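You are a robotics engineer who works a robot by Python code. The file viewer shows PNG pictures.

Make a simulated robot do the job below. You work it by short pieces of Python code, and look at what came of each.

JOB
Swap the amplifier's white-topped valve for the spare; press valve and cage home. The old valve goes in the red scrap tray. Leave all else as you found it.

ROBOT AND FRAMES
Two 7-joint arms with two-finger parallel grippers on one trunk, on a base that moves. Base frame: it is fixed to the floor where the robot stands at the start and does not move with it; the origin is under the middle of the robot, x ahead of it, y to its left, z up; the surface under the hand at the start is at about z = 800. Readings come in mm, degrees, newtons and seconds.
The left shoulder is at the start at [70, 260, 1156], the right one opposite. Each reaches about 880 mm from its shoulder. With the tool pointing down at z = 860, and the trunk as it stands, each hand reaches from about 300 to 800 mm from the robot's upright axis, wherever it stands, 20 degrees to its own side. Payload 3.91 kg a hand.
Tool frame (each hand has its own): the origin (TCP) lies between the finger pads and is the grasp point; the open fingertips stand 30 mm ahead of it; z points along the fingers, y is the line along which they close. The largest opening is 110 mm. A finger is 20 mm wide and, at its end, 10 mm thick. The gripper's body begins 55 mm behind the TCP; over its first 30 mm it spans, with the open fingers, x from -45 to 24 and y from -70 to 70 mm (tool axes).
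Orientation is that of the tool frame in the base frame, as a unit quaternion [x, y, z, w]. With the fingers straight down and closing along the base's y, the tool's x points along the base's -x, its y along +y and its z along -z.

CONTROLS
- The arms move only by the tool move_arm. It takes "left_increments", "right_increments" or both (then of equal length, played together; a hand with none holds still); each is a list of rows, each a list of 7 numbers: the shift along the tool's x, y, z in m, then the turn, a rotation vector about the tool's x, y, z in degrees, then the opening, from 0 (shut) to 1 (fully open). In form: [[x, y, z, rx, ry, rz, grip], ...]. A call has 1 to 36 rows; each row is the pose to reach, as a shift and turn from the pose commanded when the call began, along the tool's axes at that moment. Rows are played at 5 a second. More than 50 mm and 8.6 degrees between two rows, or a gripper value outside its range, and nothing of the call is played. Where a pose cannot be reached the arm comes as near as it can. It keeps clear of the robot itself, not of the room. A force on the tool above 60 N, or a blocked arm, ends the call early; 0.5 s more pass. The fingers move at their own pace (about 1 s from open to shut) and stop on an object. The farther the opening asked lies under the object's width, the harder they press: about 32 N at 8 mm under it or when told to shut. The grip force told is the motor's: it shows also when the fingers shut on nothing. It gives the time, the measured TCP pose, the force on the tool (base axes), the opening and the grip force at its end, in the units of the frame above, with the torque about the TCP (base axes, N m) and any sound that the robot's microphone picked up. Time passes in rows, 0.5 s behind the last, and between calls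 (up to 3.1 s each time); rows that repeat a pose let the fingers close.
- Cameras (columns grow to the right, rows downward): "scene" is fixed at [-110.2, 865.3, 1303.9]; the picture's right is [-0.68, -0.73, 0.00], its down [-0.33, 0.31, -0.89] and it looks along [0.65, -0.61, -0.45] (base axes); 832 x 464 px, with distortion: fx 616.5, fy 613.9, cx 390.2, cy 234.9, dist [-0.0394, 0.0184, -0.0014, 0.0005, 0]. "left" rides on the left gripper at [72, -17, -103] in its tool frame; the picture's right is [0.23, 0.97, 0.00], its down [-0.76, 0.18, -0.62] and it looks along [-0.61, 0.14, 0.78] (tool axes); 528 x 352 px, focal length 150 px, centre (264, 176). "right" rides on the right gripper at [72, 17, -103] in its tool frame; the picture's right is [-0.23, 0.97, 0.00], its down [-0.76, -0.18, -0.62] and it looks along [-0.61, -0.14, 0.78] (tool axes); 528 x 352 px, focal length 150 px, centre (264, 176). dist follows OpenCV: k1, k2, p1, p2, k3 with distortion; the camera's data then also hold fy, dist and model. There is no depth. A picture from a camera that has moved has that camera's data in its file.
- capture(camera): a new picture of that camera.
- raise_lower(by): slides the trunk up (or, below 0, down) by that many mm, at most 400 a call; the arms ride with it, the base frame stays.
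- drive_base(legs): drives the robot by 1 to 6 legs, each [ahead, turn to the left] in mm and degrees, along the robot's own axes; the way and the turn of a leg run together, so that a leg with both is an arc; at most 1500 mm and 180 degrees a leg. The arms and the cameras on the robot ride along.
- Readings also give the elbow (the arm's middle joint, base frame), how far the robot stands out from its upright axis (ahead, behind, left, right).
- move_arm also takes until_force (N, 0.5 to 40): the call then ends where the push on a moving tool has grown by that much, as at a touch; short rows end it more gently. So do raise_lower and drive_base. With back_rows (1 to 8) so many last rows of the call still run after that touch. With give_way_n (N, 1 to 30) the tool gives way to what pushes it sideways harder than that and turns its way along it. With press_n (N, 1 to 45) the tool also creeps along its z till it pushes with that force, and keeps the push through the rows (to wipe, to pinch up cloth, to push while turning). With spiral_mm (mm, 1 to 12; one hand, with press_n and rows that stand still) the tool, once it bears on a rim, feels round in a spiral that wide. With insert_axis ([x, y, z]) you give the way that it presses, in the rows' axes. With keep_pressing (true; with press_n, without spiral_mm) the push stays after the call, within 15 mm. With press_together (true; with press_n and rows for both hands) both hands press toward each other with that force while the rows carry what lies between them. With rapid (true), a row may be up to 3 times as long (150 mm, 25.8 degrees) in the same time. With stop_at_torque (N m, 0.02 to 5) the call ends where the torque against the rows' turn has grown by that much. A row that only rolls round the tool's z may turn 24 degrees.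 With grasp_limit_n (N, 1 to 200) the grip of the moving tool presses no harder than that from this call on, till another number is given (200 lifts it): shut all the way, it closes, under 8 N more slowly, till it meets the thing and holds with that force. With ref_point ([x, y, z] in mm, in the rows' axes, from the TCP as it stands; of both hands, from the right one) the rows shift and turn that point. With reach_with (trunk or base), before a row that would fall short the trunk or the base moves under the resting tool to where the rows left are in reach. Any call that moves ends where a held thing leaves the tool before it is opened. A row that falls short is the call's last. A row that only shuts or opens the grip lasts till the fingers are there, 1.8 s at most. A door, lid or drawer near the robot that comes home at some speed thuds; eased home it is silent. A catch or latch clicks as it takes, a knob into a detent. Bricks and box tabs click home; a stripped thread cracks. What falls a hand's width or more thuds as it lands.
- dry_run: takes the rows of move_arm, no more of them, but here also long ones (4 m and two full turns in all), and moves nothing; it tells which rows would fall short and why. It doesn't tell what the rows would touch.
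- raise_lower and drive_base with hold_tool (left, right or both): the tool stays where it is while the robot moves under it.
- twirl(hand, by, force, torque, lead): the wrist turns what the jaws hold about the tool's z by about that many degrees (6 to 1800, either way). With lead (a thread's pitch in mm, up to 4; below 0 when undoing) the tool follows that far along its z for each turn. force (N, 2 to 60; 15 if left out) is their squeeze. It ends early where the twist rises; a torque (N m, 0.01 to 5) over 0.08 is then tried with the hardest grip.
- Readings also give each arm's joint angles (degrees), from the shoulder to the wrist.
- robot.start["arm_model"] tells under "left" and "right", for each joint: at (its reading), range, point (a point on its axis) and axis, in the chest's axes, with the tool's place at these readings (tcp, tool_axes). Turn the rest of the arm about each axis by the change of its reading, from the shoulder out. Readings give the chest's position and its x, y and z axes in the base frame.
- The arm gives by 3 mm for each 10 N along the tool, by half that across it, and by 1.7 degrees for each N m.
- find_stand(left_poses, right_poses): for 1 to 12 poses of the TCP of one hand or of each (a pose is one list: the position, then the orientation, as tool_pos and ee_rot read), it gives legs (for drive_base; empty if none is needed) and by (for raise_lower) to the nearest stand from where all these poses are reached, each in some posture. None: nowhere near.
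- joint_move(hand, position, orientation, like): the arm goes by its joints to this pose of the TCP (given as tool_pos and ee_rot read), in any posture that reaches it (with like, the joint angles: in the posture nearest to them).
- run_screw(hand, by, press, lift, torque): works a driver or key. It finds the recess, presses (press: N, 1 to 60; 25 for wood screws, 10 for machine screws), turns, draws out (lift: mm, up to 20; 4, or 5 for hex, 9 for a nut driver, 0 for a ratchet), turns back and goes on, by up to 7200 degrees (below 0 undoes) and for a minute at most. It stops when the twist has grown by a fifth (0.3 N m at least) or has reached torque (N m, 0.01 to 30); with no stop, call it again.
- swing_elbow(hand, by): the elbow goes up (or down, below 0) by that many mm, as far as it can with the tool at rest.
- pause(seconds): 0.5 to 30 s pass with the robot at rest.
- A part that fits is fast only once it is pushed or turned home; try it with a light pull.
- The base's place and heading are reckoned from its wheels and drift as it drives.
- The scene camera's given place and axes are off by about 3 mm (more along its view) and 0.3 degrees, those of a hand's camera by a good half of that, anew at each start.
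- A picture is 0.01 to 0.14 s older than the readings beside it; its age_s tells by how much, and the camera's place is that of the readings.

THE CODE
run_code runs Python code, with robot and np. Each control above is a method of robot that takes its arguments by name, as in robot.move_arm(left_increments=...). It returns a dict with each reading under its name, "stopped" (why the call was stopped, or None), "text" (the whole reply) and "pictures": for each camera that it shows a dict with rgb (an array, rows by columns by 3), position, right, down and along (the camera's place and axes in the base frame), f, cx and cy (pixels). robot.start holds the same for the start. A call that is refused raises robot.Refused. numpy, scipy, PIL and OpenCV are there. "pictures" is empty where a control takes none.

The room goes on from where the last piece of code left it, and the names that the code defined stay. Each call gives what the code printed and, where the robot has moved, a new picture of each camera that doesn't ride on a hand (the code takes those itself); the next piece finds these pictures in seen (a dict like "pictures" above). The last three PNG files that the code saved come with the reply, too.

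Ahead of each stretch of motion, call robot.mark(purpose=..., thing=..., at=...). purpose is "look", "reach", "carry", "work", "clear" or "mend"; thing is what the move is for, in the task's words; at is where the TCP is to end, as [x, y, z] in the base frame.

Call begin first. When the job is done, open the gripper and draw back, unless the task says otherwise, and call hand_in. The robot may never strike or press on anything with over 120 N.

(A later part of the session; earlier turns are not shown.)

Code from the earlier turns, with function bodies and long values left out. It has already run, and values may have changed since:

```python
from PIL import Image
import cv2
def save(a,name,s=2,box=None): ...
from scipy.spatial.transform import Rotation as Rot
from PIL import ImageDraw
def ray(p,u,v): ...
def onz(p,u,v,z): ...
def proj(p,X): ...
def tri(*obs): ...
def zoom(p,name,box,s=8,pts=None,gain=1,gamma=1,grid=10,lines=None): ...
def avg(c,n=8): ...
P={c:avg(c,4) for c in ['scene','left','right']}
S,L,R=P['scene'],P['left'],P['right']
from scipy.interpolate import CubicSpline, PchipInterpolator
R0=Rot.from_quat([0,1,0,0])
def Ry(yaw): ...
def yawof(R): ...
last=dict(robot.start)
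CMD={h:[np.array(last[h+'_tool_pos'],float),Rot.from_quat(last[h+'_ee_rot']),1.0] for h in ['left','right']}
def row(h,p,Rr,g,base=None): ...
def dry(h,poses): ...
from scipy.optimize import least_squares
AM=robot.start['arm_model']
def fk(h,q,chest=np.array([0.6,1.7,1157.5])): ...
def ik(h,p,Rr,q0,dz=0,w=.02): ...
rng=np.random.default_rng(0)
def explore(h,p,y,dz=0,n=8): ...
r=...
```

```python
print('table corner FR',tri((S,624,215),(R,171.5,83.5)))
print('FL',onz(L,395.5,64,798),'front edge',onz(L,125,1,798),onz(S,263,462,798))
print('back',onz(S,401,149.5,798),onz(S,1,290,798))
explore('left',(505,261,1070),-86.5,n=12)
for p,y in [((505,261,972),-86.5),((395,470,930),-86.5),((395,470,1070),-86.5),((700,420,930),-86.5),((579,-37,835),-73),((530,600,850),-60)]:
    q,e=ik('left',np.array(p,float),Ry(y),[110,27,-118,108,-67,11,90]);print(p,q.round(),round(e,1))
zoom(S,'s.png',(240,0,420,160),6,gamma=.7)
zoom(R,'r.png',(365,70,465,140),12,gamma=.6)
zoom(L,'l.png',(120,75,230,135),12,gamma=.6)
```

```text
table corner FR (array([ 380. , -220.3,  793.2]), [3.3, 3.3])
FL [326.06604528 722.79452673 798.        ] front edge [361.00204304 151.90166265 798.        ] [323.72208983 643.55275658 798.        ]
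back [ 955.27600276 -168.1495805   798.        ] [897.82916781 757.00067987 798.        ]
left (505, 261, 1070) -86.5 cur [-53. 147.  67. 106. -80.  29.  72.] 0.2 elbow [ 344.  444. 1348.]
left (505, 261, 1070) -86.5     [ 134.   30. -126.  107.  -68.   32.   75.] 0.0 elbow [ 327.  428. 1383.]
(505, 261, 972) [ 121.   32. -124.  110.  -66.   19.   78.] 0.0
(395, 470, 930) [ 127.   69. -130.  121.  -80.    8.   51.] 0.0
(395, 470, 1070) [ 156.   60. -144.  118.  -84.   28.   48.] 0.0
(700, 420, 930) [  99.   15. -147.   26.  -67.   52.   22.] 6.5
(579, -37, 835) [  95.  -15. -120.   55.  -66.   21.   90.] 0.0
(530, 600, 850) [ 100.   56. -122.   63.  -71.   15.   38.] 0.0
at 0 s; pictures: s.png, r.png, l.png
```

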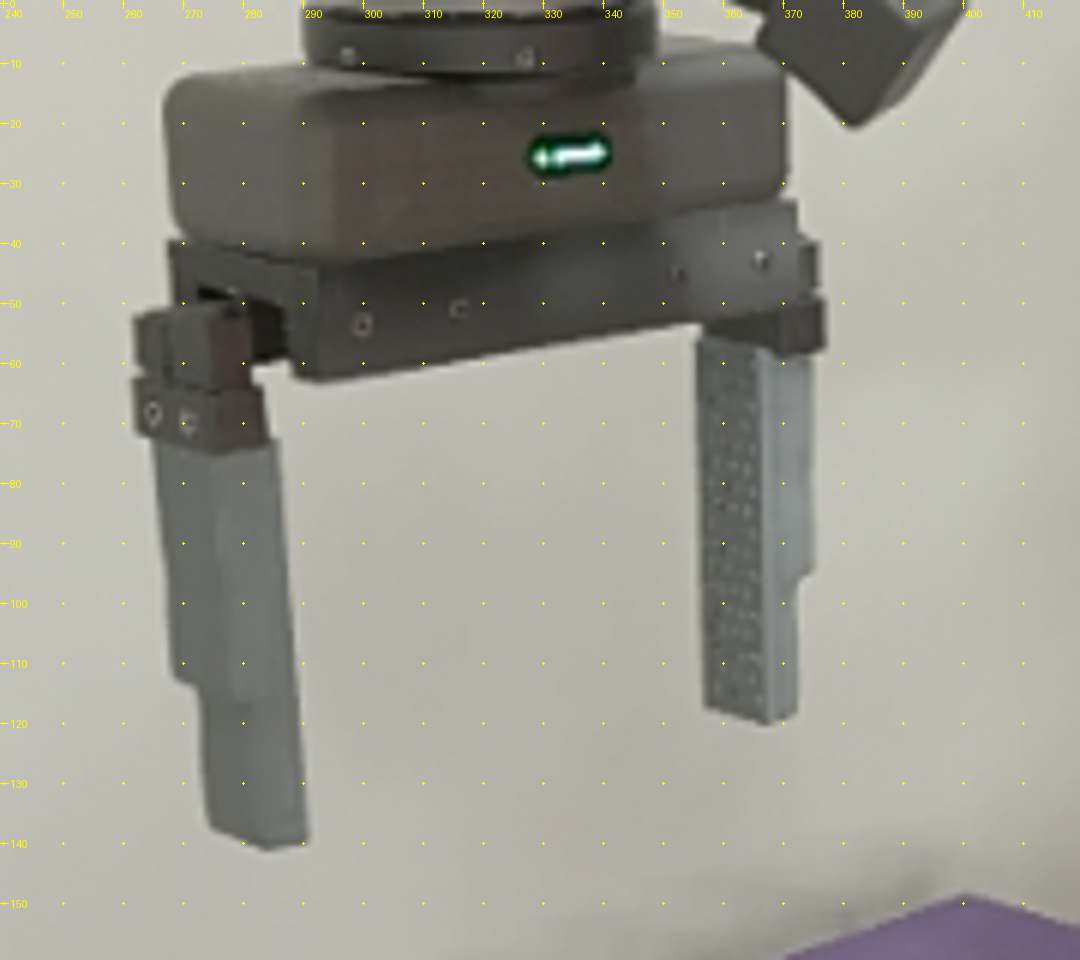

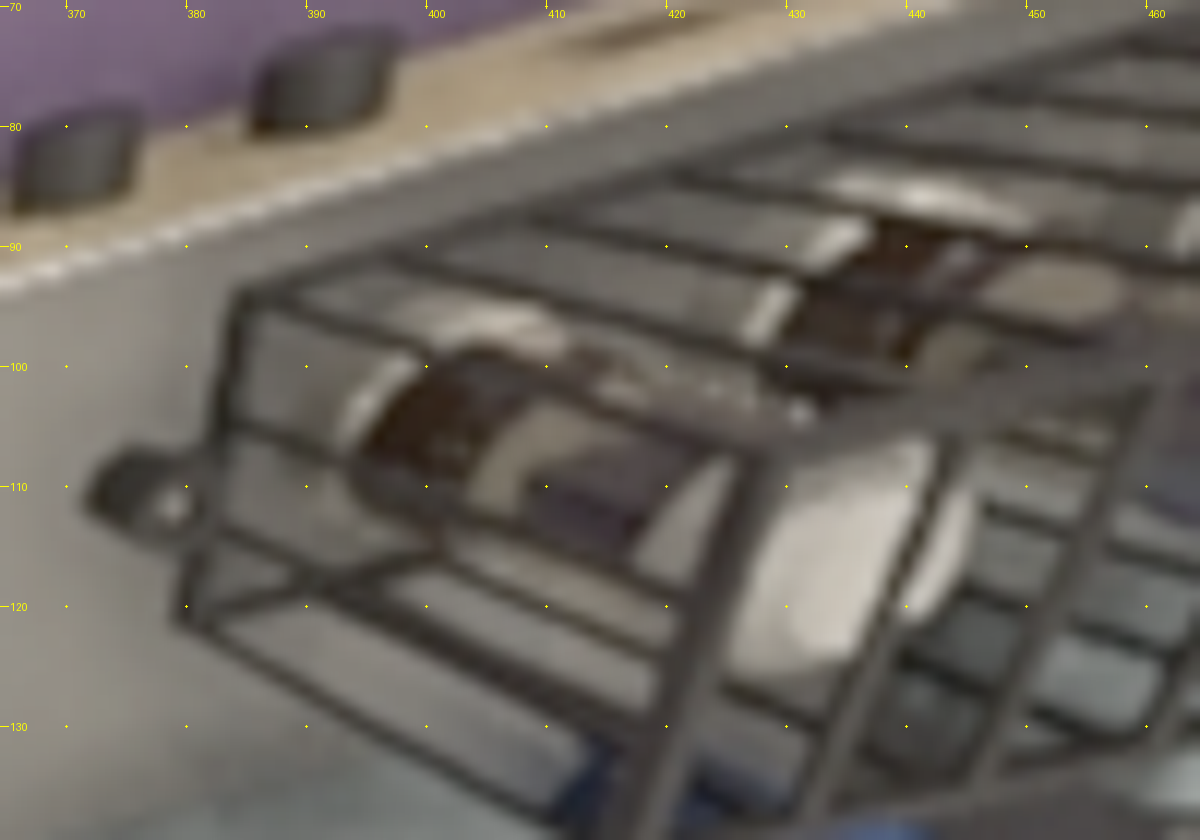

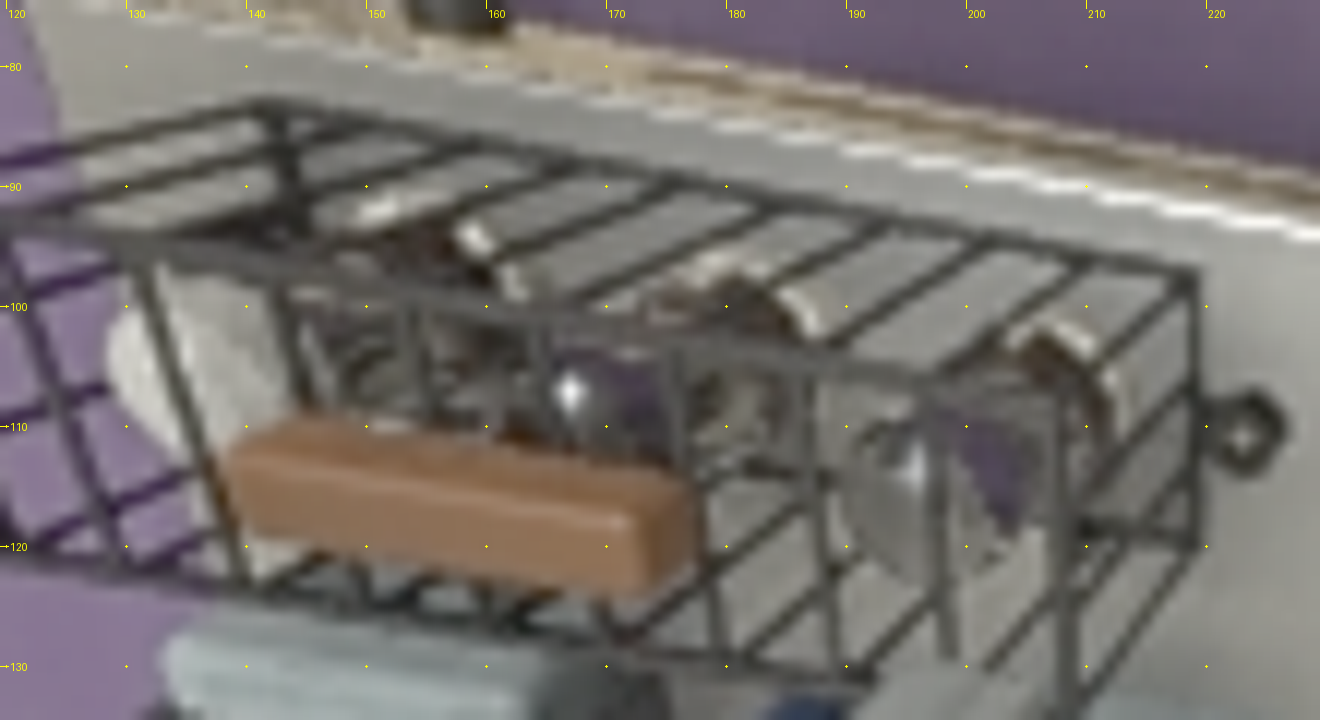

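```python
LOG=[]
def show(r,h='left'):
    global last
    last=r
    print({k.replace(h+'_',''):(np.round(v,2).tolist() if not isinstance(v,(str,type(None))) else v) for k,v in r.items() if (k.startswith(h) or k in('stopped','time_s','chest position','robot x, y, heading'))})
    known=set(robot.start.keys())
    for k,v in r.items():
        if k not in known and not k.startswith(h): print('  ',k,':',v)
    R_=Rot.from_quat(r[h+'_ee_rot']); print('   yaw',round(yawof(R_),2),'z',R_.apply([0,0,1]).round(4))
def sync(h,r=None,g=None):
    r=r or last
    CMD[h]=[np.array(r[h+'_tool_pos'],float),Rot.from_quat(r[h+'_ee_rot']),CMD[h][2] if g is None else g]
def snap(tag,cams=('scene','left','right'),n=3):
    d={c:avg(c,n) for c in cams}; d['pos']=np.array(last['left_tool_pos']);d['R']=Rot.from_quat(last['left_ee_rot']);d['w']=last['left_gripper_width'];SN[tag]=d;return d
SN={'start':dict(P,pos=np.array(last['left_tool_pos']),R=Rot.from_quat(last['left_ee_rot']),w=110.2)}
robot.mark(purpose='reach',thing='cage',at=[505,261,1050])
r=robot.joint_move(hand='left',position=[505,261,1050],orientation=Ry(-86.5).as_quat().tolist(),like=[130,30,-126,107,-68,30,75])
show(r);sync('left')
d=snap('c1')
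save(d['left']['rgb'],'l.png',2.5)
```

```text
{'stopped': None, 'time_s': 5.6, 'tool_pos': [504.6, 261.3, 1050.1], 'ee_rot': [0.68, 0.73, 0.0, 0.0], 'force': [-0.4, 0.1, 0.4], 'torque': [0.02, 0.04, -0.03], 'gripper_width': 110.2, 'finger_force': 0.0, 'joint angles': [131.3, 31.1, -124.7, 108.2, -68.6, 29.1, 75.6], 'elbow': [335.1, 432.3, 1365.3], 'robot x, y, heading': [-1.2, 0.2, -0.0], 'chest position': [0.6, 1.9, 1157.5]}
   yaw -86.35 z [ 5.7e-03  2.0e-04 -1.0e+00]
at 6 s; pictures: scene, l.png
```

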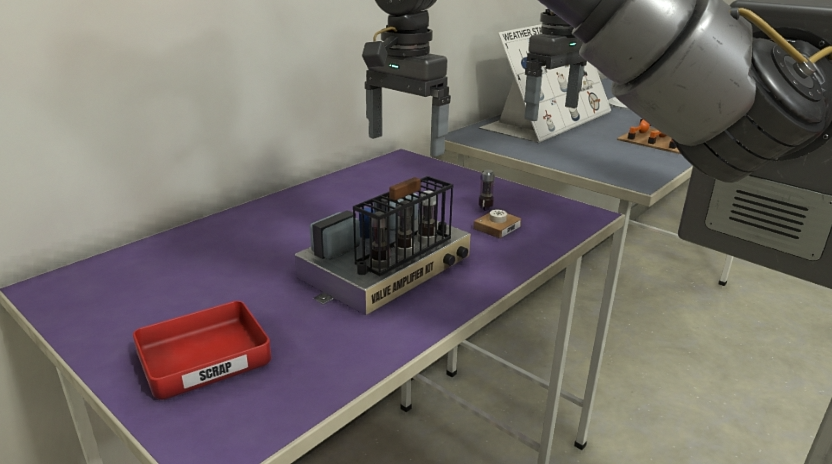

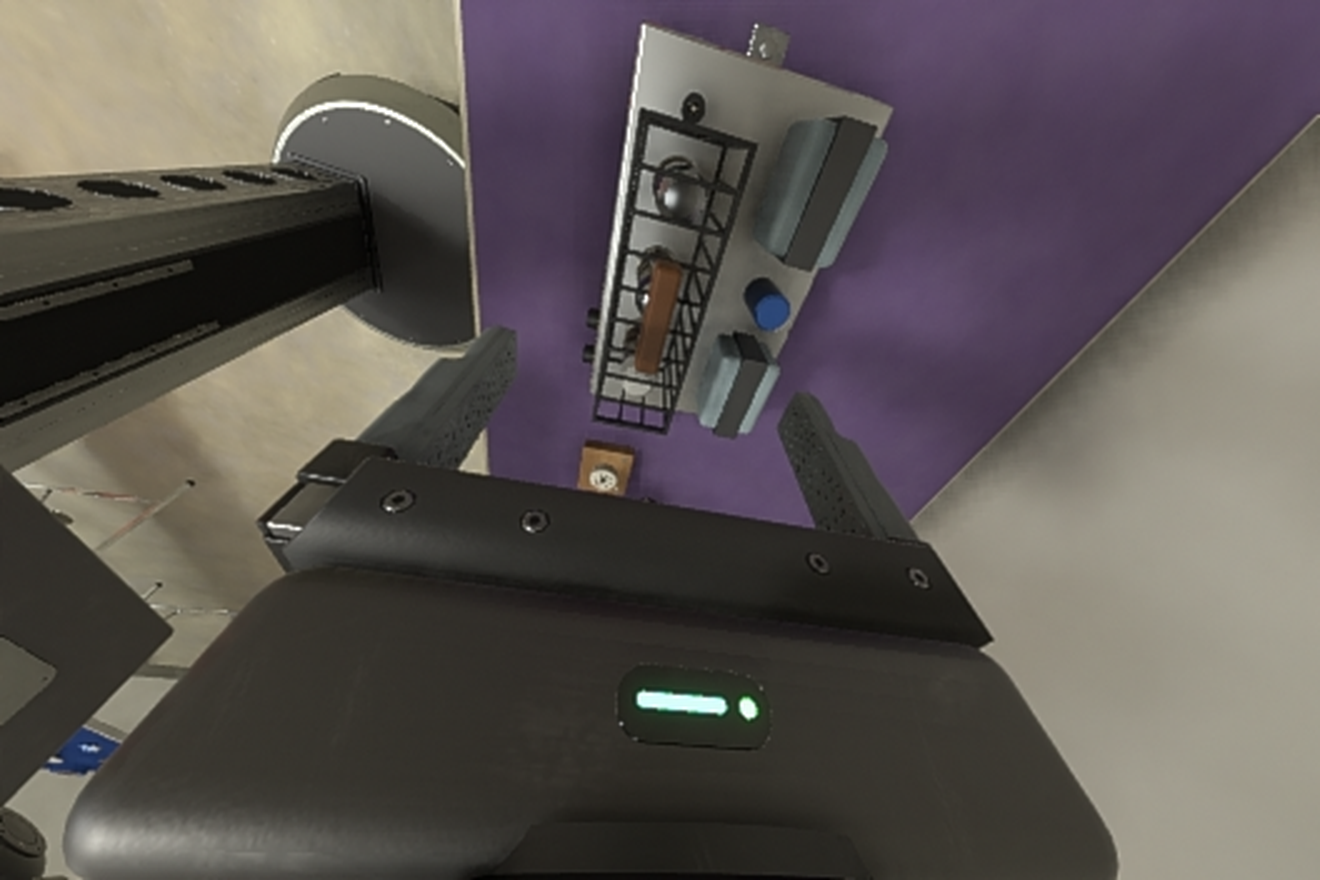

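```python
def ortho(p,name,c,z,half=(40,40),s=10,gamma=.7,pts=None,circ=None,grid=10,gain=1):
    # top view: up=+x, left=+y
    xs=c[0]+half[0]-(np.arange(int(2*half[0]*s))+.5)/s; ys=c[1]+half[1]-(np.arange(int(2*half[1]*s))+.5)/s
    X,Y=np.meshgrid(xs,ys,indexing='ij')
    uv=proj(p,np.stack([X.ravel(),Y.ravel(),np.full(X.size,z)],1)).reshape(*X.shape,2).astype(np.float32)
    a=cv2.remap(p['rgb'],uv[...,0],uv[...,1],cv2.INTER_CUBIC)
    a=(np.clip(a/255.*gain,0,1)**gamma*255).astype(np.uint8)
    im=Image.fromarray(a);d=ImageDraw.Draw(im)
    T=lambda x,y:((c[1]+half[1]-y)*s,(c[0]+half[0]-x)*s)
    for x in range(int(np.ceil(xs[-1]/grid))*grid,int(xs[0])+1,grid):
        d.text((2,T(x,0)[1]-5),str(x),fill='yellow')
        for y in range(int(np.ceil(ys[-1]/grid))*grid,int(ys[0])+1,grid):
            u,v=T(x,y);d.point([(u,v),(u+1,v),(u-1,v),(u,v+1),(u,v-1)],fill='yellow')
    for y in range(int(np.ceil(ys[-1]/grid))*grid,int(ys[0])+1,grid): d.text((T(0,y)[0]-8,2),str(y),fill='yellow')
    for x,y,r_ in (circ or []):
        u,v=T(x,y);d.ellipse([u-r_*s,v-r_*s,u+r_*s,v+r_*s],outline=(0,255,0))
    if name: im.save(name)
    return im
L1=SN['c1']['left']
ortho(L1,'a.png',(505,261),959,(25,50),12)
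ortho(L1,'b.png',(505,261),938,(45,110),6)
zoom(L1,'l.png',(220,20,320,200),7,gamma=.7)
```

```text
at 6 s; pictures: a.png, b.png, l.png
```

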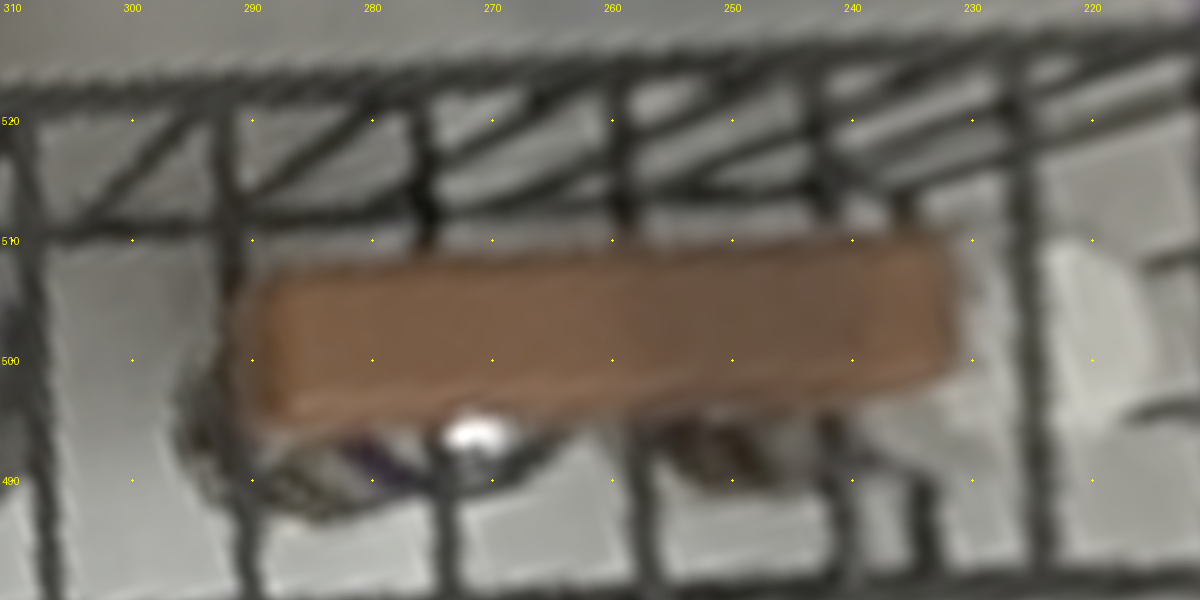

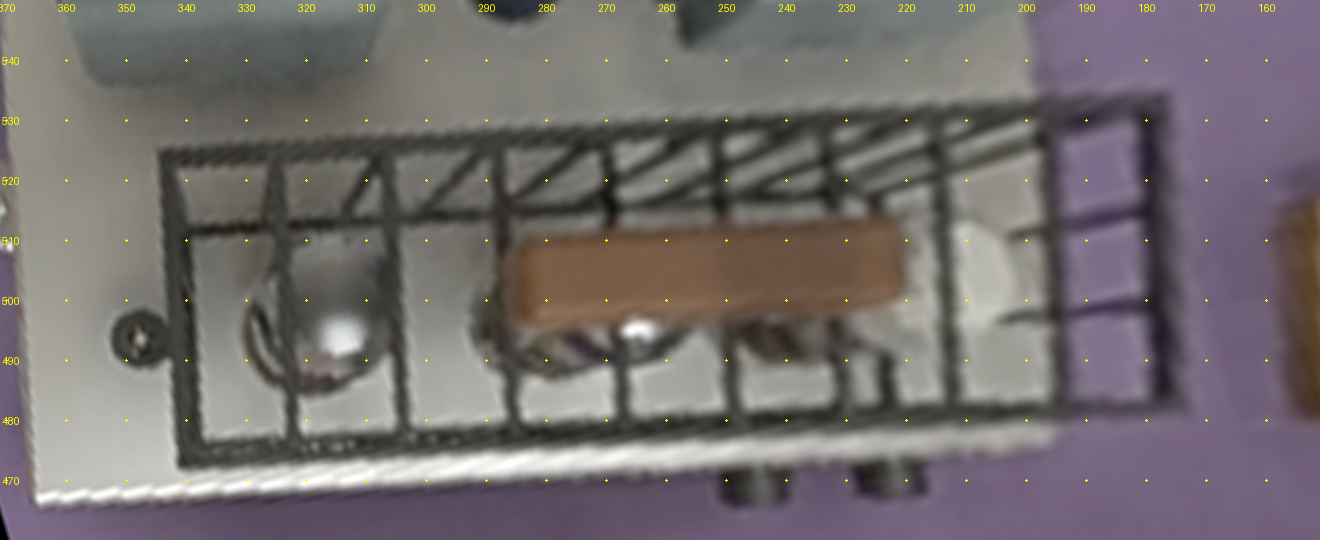

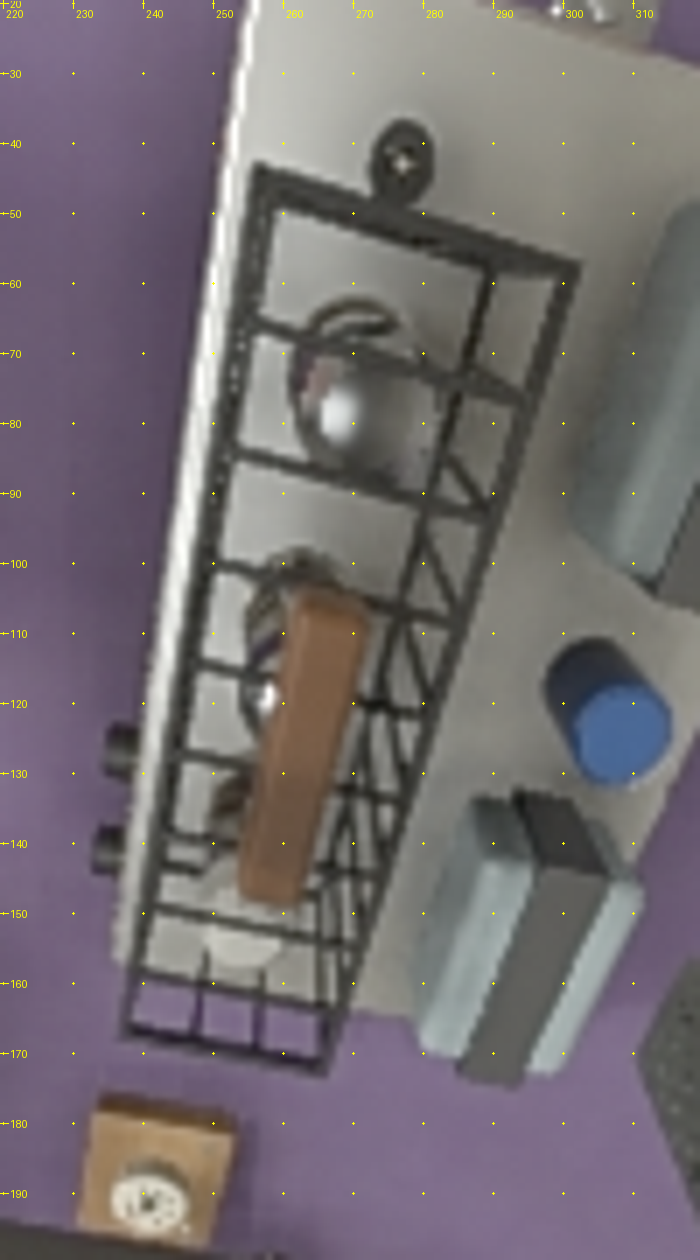

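```python
CMD['left']=[np.array([505,261,1050.]),Ry(-86.5),1.0]
def plan(h,wps,v=200,w=38,nmin=3,ramp=.25):
    # wps: list of (pos,R or yaw,grip); smooth path with eased ends
    p0,Rc,g0=CMD[h]
    Ps=[p0]+[np.array(a[0],float) for a in wps]
    Rs=[Rc]+[a[1] if isinstance(a[1],Rot) else Ry(a[1]) for a in wps]
    Gs=[g0]+[a[2] for a in wps]
    ts=[0]
    for i in range(1,len(Ps)):
        vi=wps[i-1][3] if len(wps[i-1])>3 else v
        ts.append(ts[-1]+max(np.linalg.norm(Ps[i]-Ps[i-1])/vi,np.degrees((Rs[i]*Rs[i-1].inv()).magnitude())/w,.02))
    T=ts[-1];ta=min(ramp*2,T)
    n=max(nmin,int(np.ceil((T+ta)*5)))
    tt=np.arange(1,n+1)/n*(T+ta)
    s=np.where(tt<ta,tt**2/(2*ta),np.where(tt>T,T-(T+ta-tt)**2/(2*ta),tt-ta/2)).clip(0,T)
    fp=PchipInterpolator(ts,np.array(Ps));fg=PchipInterpolator(ts,Gs)
    mid=Rs[len(Rs)//2]
    fr=PchipInterpolator(ts,np.array([(x*mid.inv()).as_rotvec() for x in Rs]))
    return [(fp(x),Rot.from_rotvec(fr(x))*mid,float(np.clip(fg(x),0,1))) for x in s]
def play(paths,dryrun=False,quiet=False,**kw):
    n=max(len(p) for p in paths.values())
    paths={h:p+[p[-1]]*(n-len(p)) for h,p in paths.items()}
    assert n<=36,n
    args={h+'_increments':[row(h,*q) for q in p] for h,p in paths.items()}
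    if dryrun:
        r=robot.dry_run(**args);print(n,'rows:',r['text']);return r
    r=robot.move_arm(**args,**kw)
    for h,p in paths.items():
        CMD[h]=[np.array(p[-1][0],float),p[-1][1],p[-1][2]]
        show(r,h)
        if r['stopped']: sync(h,r)
    return r
def go(wps,h='left',v=200,w=38,nmin=3,hold=0,**kw):
    p=plan(h,wps,v,w,nmin); return play({h:p+[p[-1]]*hold},**kw)
def grip(g,h='left',n=1,**kw):
    return play({h:[(CMD[h][0],CMD[h][1],g)]*n},**kw)
robot.mark(purpose='reach',thing='cage',at=[503,260,972])
r=go([((503,260,972),-86.8,.3)],v=100)
print(r['text'])
d=snap('c2');L2=d['left']
def tp(d,pts): return d['pos']+d['R'].apply(np.array(pts,float))
w=d['w']/2
zoom(L2,'l.png',(200,90,330,220),8,gamma=.7,pts=tp(d,[(10,w,30),(10,-w,30),(-10,w,30),(-10,-w,30),(10,w+10,30),(10,-w-10,30)]))
ortho(L2,'a.png',(505,261),959,(30,50),12)
zoom(d['scene'],'s.png',(350,130,470,230),9,gamma=.7,pts=tp(d,[(10,w,30),(10,-w,30),(-10,-w-10,30),(10,w+10,30),(10,-w-10,30)]))
```

```text
{'stopped': None, 'time_s': 7.3, 'tool_pos': [502.1, 259.7, 972.4], 'ee_rot': [0.69, 0.73, -0.0, 0.0], 'force': [-0.2, -0.8, 0.4], 'torque': [-0.03, 0.0, 0.03], 'gripper_width': 32.9, 'finger_force': 0.1, 'joint angles': [122.7, 31.6, -126.6, 110.7, -63.4, 19.6, 78.1], 'elbow': [361.3, 435.7, 1321.8], "left joints allow a turn about the tool's z of": [250.0, -90.0], 'robot x, y, heading': [-1.2, 0.2, -0.0], 'chest position': [0.7, 1.8, 1157.9]}
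   yaw -86.6 z [-0.0027 -0.0029 -1.    ]
time_s: 7.3
left_tool_pos: [502.1, 259.7, 972.4]
left_ee_rot: [0.686, 0.728, -0.002, 0.0]
left_force: [-0.2, -0.8, 0.4]
left_torque: [-0.03, 0.0, 0.03]
left_gripper_width: 32.9
left_finger_force: 0.1
left_joint angles: [122.7, 31.6, -126.6, 110.7, -63.4, 19.6, 78.1]
left_elbow: [361.3, 435.7, 1321.8]
right_tool_pos: [454.7, -40.1, 1050.5]
right_ee_rot: [0.0, 1.0, -0.001, 0.0]
right_force: [0.1, -0.2, 0.3]
right_torque: [-0.02, 0.01, -0.01]
right_gripper_width: 110.0
right_finger_force: 0.1
right_joint angles: [118.0, 7.3, -96.3, 104.1, -80.3, 26.2, -172.5]
right_elbow: [405.3, -276.2, 1333.0]
left joints allow a turn about the tool's z of: [250.0, -90.0]
trunk travel left (down, up): [-666.0, 274.0]
robot x, y, heading: [-1.2, 0.2, -0.0]
stands out: [561.0, 284.0, 516.0, 337.0]
chest position: [0.7, 1.8, 1157.9]
chest axes: [[1.0, 0.0, -0.0002], [0.0, 1.0, -0.0003], [0.0002, 0.0003, 1.0]]
at 7 s; pictures: scene, l.png, a.png, s.png
```

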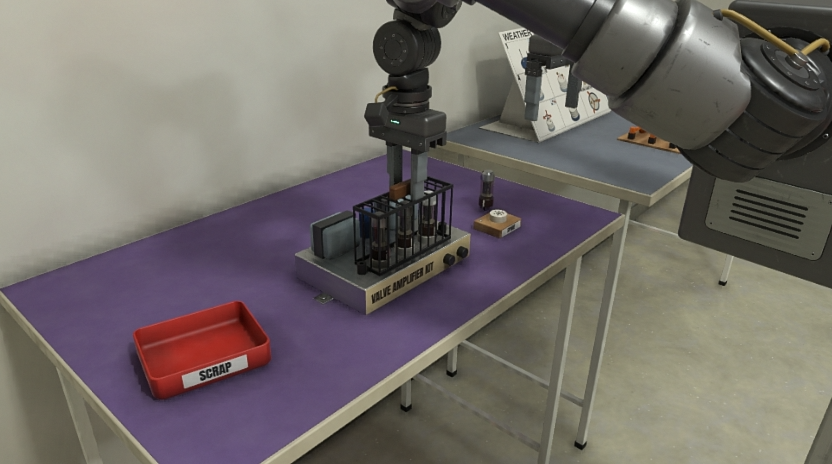

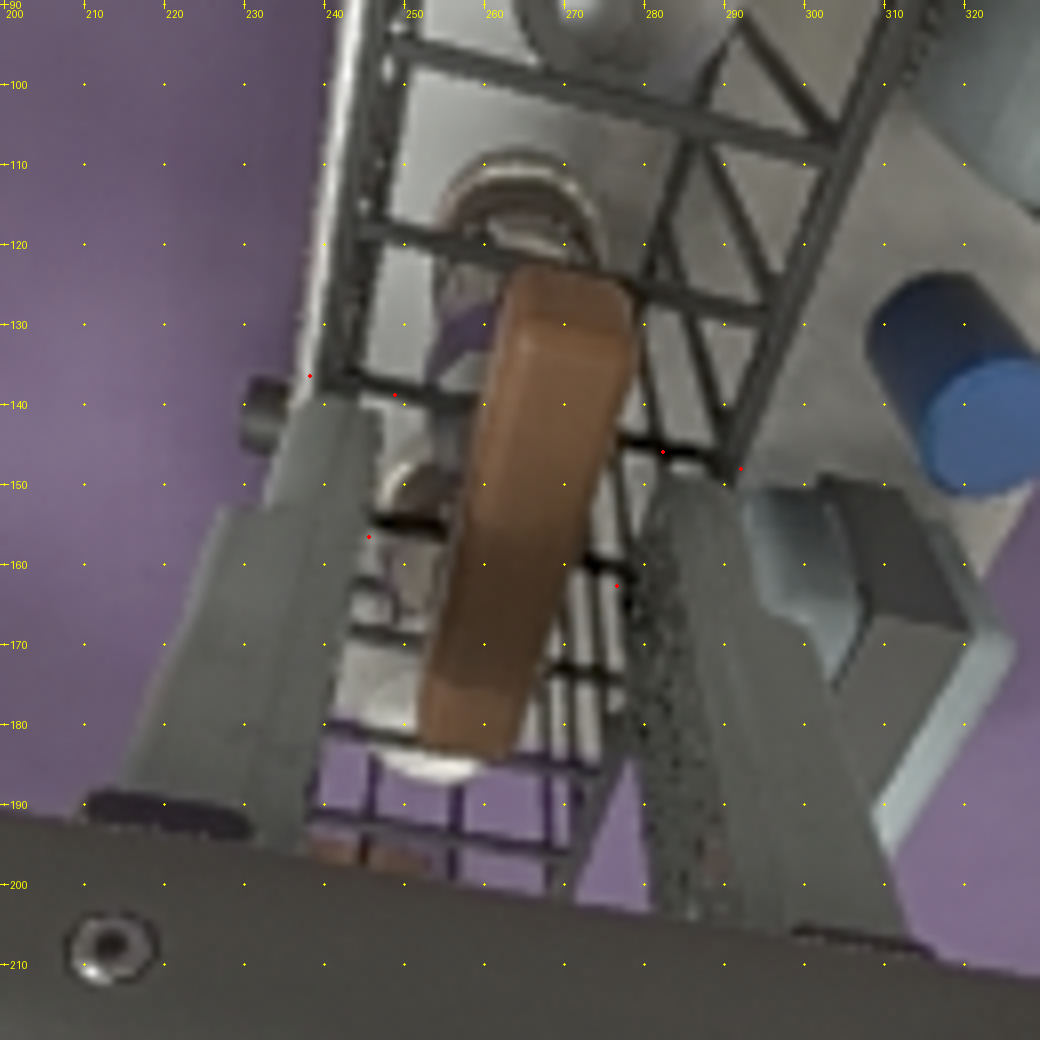

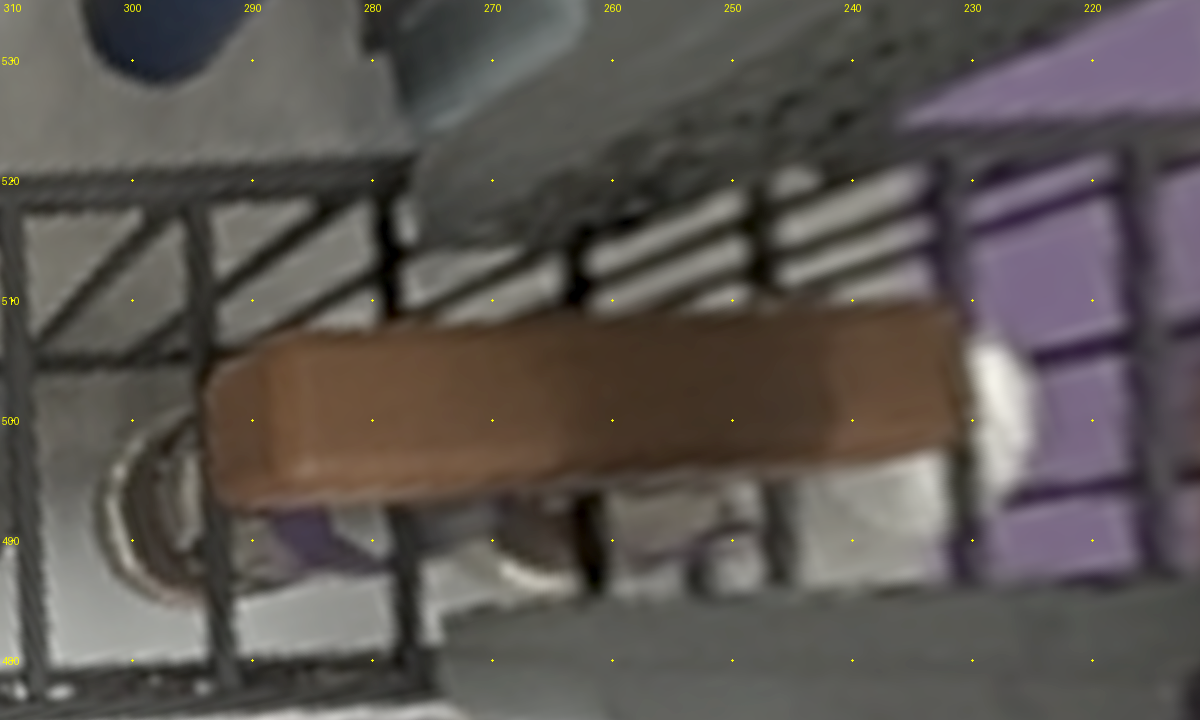

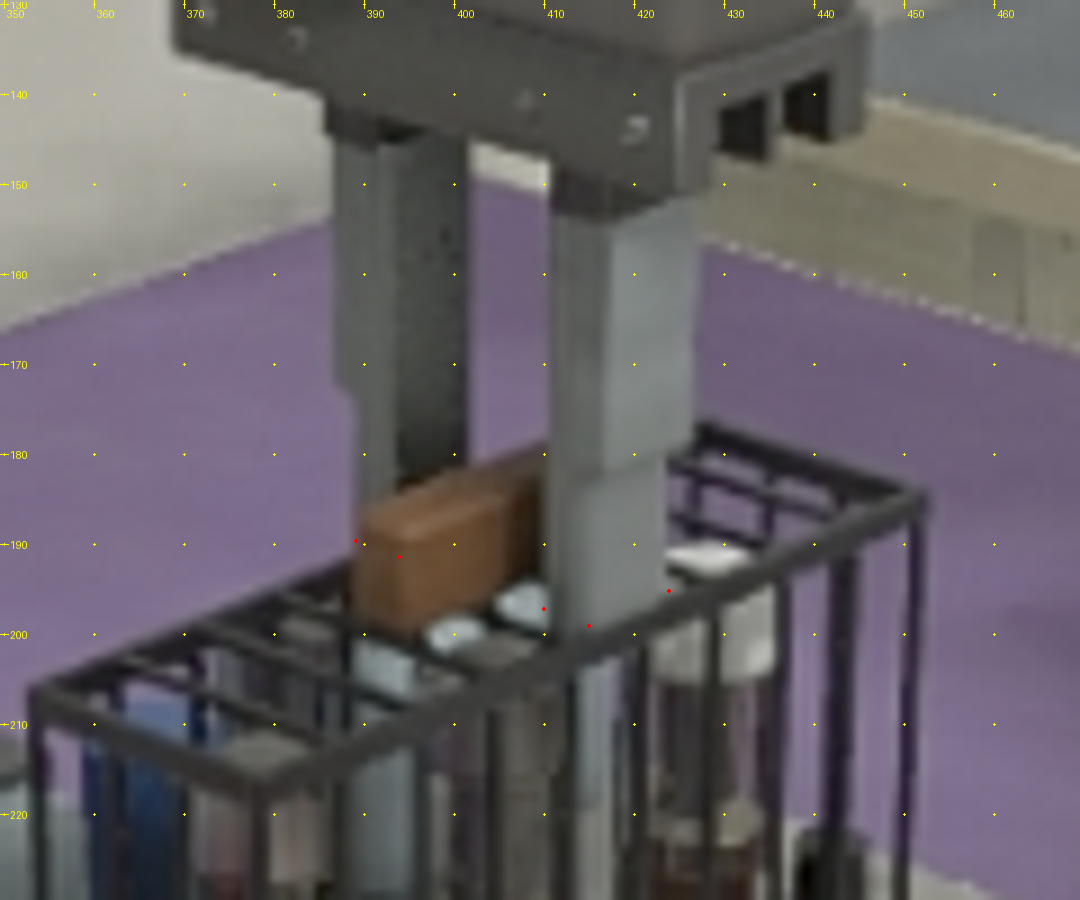

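```python
robot.mark(purpose='reach',thing='cage',at=[504,260,972])
r=play({'left':[(np.array([504.2,260,972]),Ry(-86.8),0)]*2})
d=snap('c3')
save(d['left']['rgb'],'l.png',2.5)
```

```text
{'stopped': None, 'time_s': 7.8, 'tool_pos': [504.4, 260.5, 973.2], 'ee_rot': [0.69, 0.73, -0.0, 0.0], 'force': [-0.4, -1.0, -0.2], 'torque': [-0.13, 0.1, -0.04], 'gripper_width': 13.4, 'finger_force': 31.8, 'joint angles': [122.7, 31.6, -126.6, 110.5, -63.4, 19.6, 77.9], 'elbow': [361.3, 435.7, 1321.8], "left joints allow a turn about the tool's z of": [250.0, -90.0], 'robot x, y, heading': [-1.2, 0.2, -0.0], 'chest position': [0.6, 1.5, 1157.9]}
   yaw -86.6 z [-0.0027 -0.0029 -1.    ]
at 8 s; pictures: scene, l.png
```

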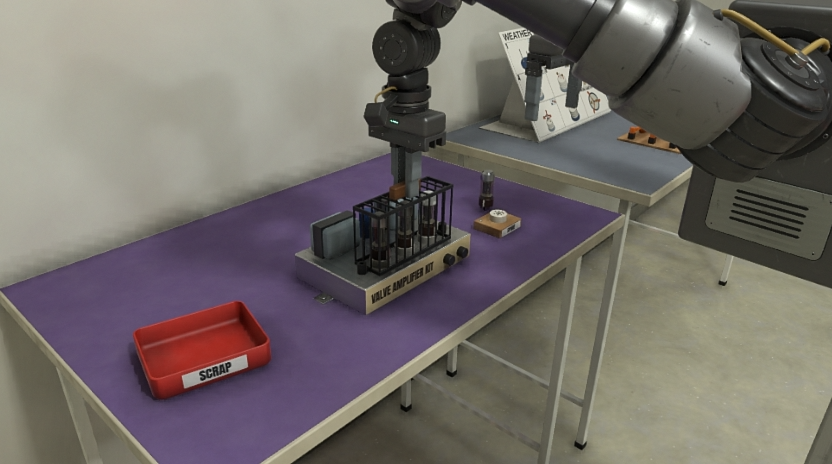

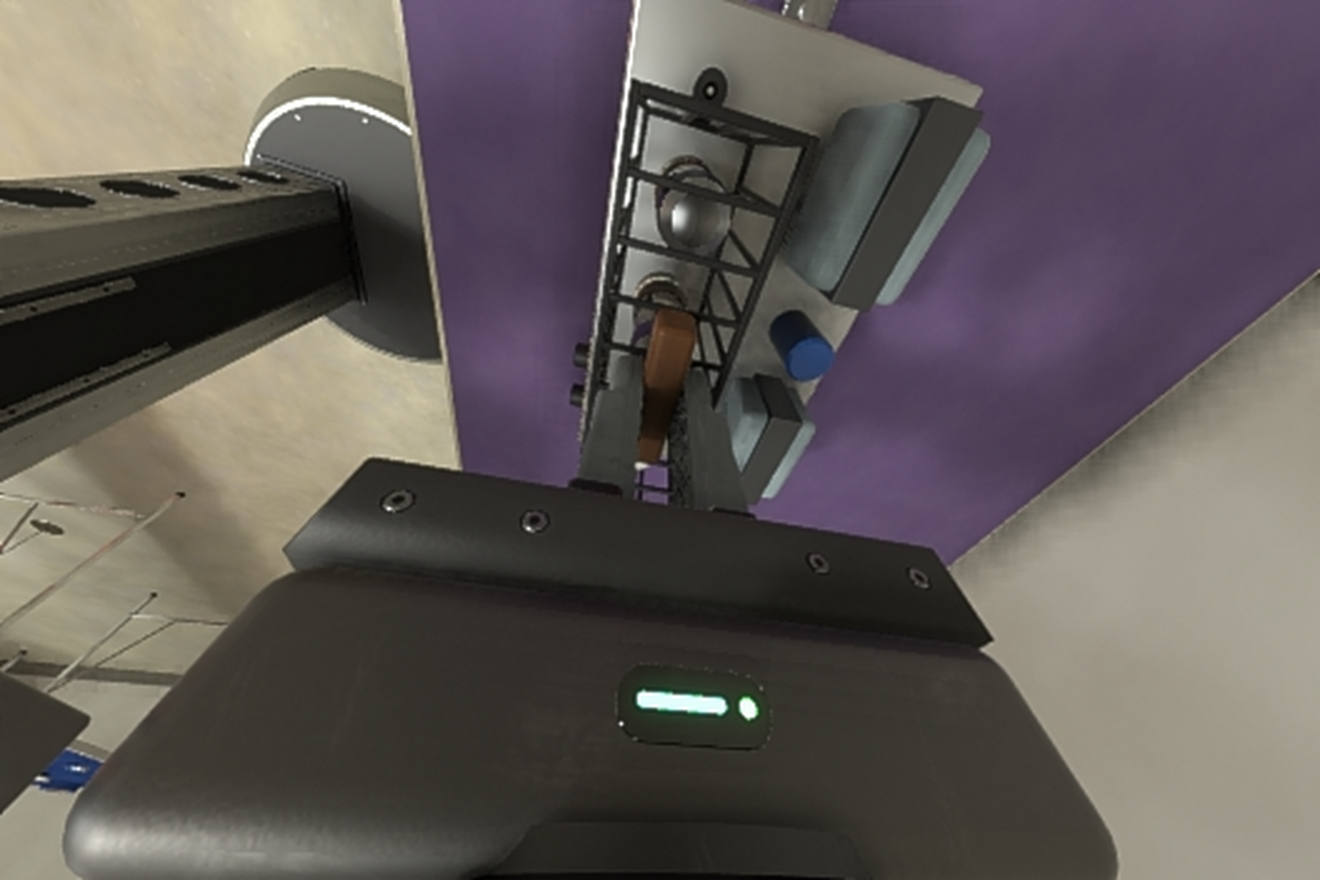

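```python
robot.mark(purpose='work',thing='cage',at=[504,260,997])
r=go([((504.2,260,997),-86.8,0)],v=22)
d=snap('c4')
save(d['left']['rgb'],'l.png',2.5)
zoom(d['scene'],'s.png',(340,140,480,290),7,gamma=.7)
```

```text
{'stopped': None, 'time_s': 9.7, 'tool_pos': [503.6, 260.4, 997.0], 'ee_rot': [0.69, 0.73, -0.0, 0.0], 'force': [-0.6, -0.6, -1.1], 'torque': [0.03, 0.01, 0.03], 'gripper_width': 13.1, 'finger_force': 32.1, 'joint angles': [125.2, 31.7, -125.6, 110.0, -65.3, 22.6, 77.3], 'elbow': [351.6, 434.5, 1335.0], "left joints allow a turn about the tool's z of": [250.0, -90.0], 'robot x, y, heading': [-1.2, 0.2, -0.0], 'chest position': [0.6, 1.7, 1157.9]}
   heard : pop
   yaw -86.68 z [-0.0027 -0.0029 -1.    ]
at 10 s; pictures: scene, l.png, s.png
```

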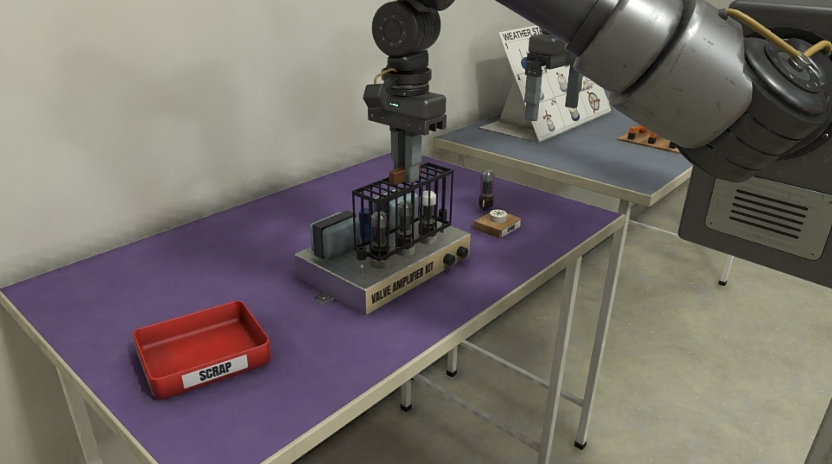

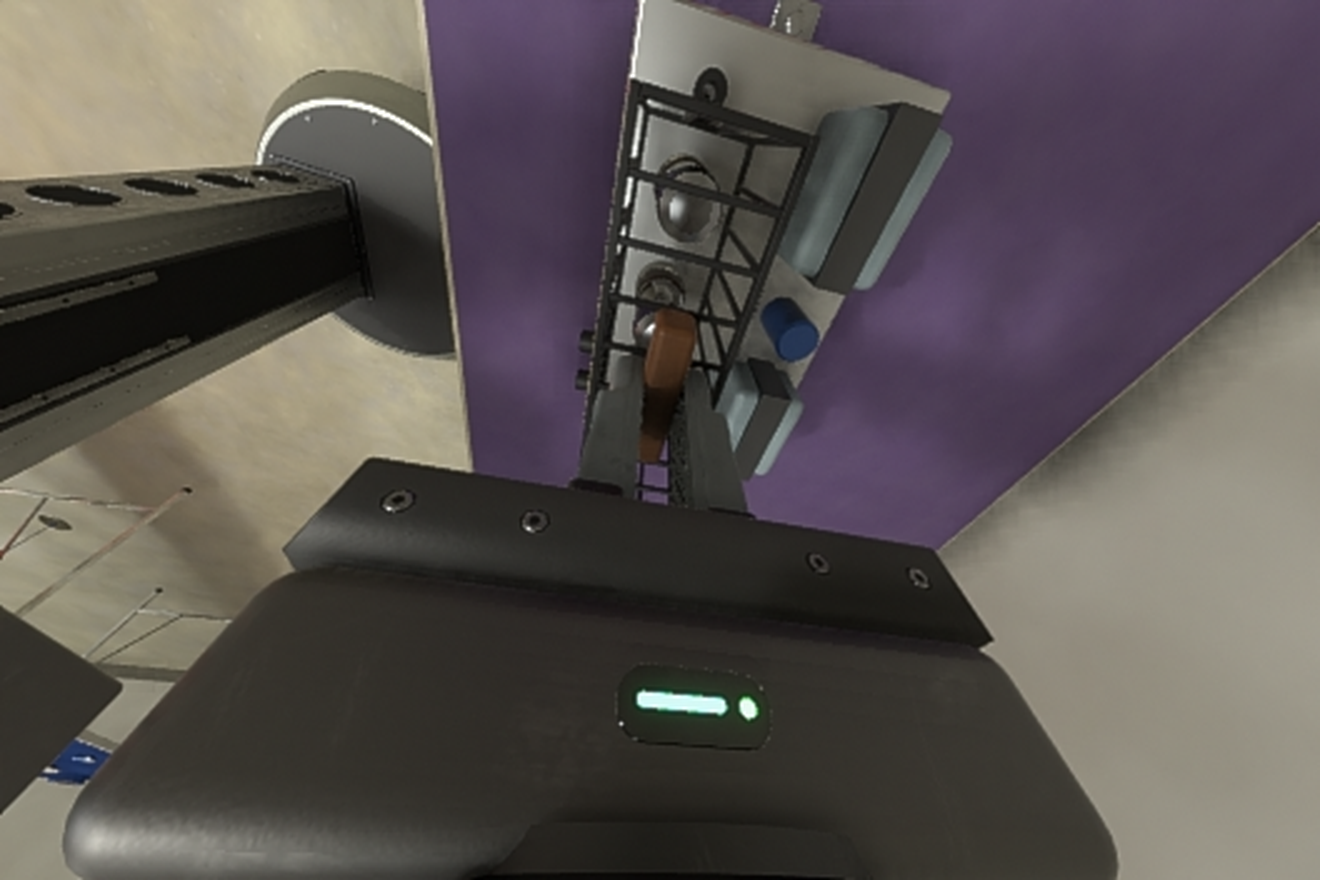

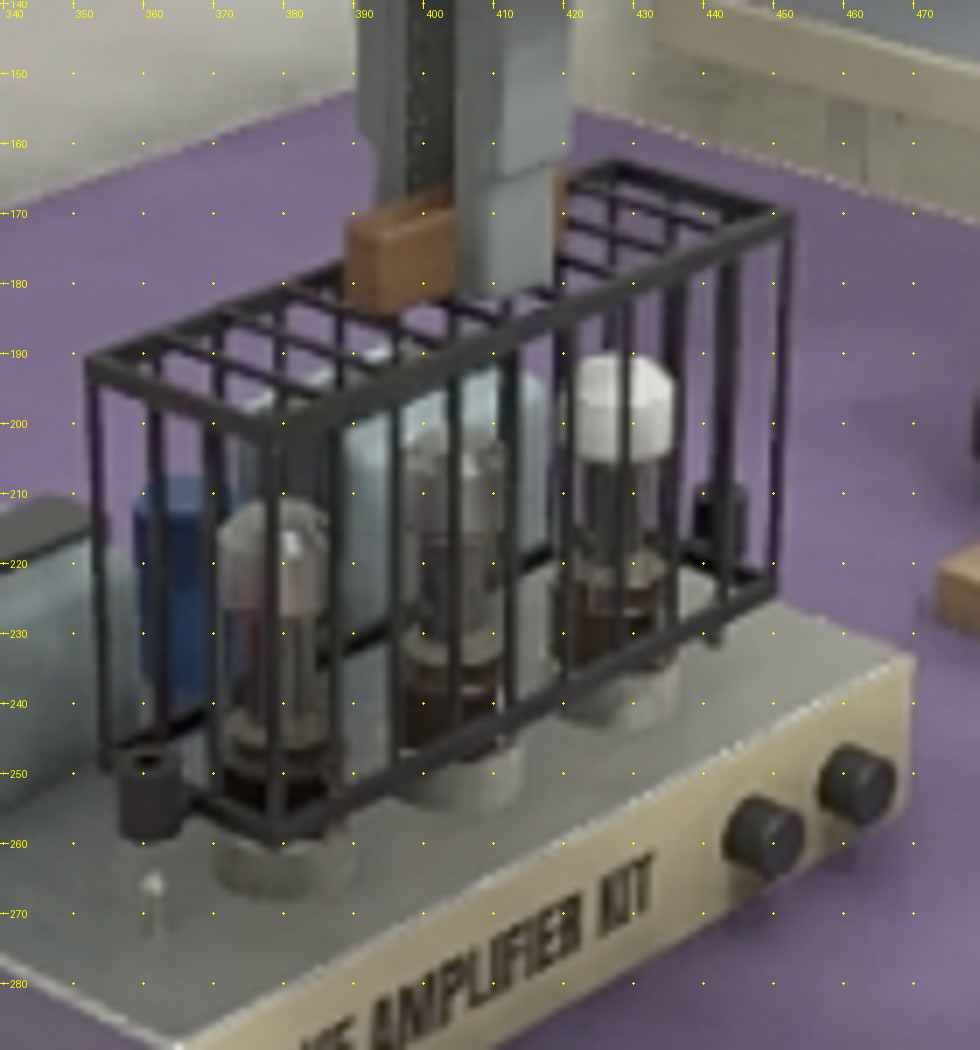

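```python
robot.mark(purpose='carry',thing='cage',at=[402,440,928])
p=plan('left',[((504.2,260,1070),-86.8,0,120),((497,272,1088),-86.8,0,150),((420,405,1082),-86.8,0),((402,440,1030),-86.8,0),((402,440,940),-86.8,0,150)])
r=play({'left':p},dryrun=True)
print(np.array([q[0] for q in p]).round())
if 'every row' in r['text']:
    r=play({'left':p})
    r=go([((402,440,920),-86.8,0)],v=12,until_force=3)
    d=snap('c5')
    save(d['left']['rgb'],'l.png',2.5)
```

```text
15 rows: every row is in reach
[[ 504.  260. 1002.]
 [ 504.  260. 1016.]
 [ 504.  260. 1038.]
 [ 504.  260. 1062.]
 [ 499.  269. 1087.]
 [ 483.  295. 1088.]
 [ 461.  333. 1087.]
 [ 438.  372. 1085.]
 [ 420.  404. 1082.]
 [ 406.  431. 1056.]
 [ 402.  440. 1020.]
 [ 402.  440.  990.]
 [ 402.  440.  963.]
 [ 402.  440.  946.]
 [ 402.  440.  940.]]
{'stopped': None, 'time_s': 13.1, 'tool_pos': [403.5, 441.7, 941.2], 'ee_rot': [0.69, 0.73, -0.0, 0.0], 'force': [-0.4, 0.3, -1.2], 'torque': [-0.02, -0.02, -0.02], 'gripper_width': 13.1, 'finger_force': 32.1, 'joint angles': [131.8, 63.1, -136.7, 123.0, -73.5, 10.5, 57.3], 'elbow': [229.1, 589.7, 1263.1], "left joints allow a turn about the tool's z of": [230.0, -110.0], 'robot x, y, heading': [-1.2, 0.2, -0.0], 'chest position': [-0.4, -0.2, 1155.9]}
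   yaw -86.6 z [-0.0027 -0.0057 -1.    ]
{'stopped': "stopped in row 9 (left hand): the force on the tool changed by as much as was asked; the commanded pose now lies on the row's line, as far along as the tool got", 'time_s': 15.4, 'tool_pos': [402.0, 441.0, 928.0], 'ee_rot': [0.69, 0.73, -0.0, 0.0], 'force': [-0.1, -0.5, -1.7], 'torque': [-0.01, -0.02, -0.01], 'gripper_width': 13.1, 'finger_force': 31.9, 'joint angles': [129.8, 63.4, -136.8, 123.0, -72.4, 8.7, 57.3], 'elbow': [227.4, 588.5, 1262.4], "left joints allow a turn about the tool's z of": [230.0, -110.0], 'robot x, y, heading': [-1.2, 0.2, -0.0], 'chest position': [-0.3, -0.2, 1155.8]}
   stopped in row 9 (left hand) : the force on the tool changed by as much as was asked; the commanded pose now lies on the row's line, as far along as the tool got
   yaw -86.68 z [-0.0013 -0.0043 -1.    ]
at 15 s; pictures: scene, l.png
```

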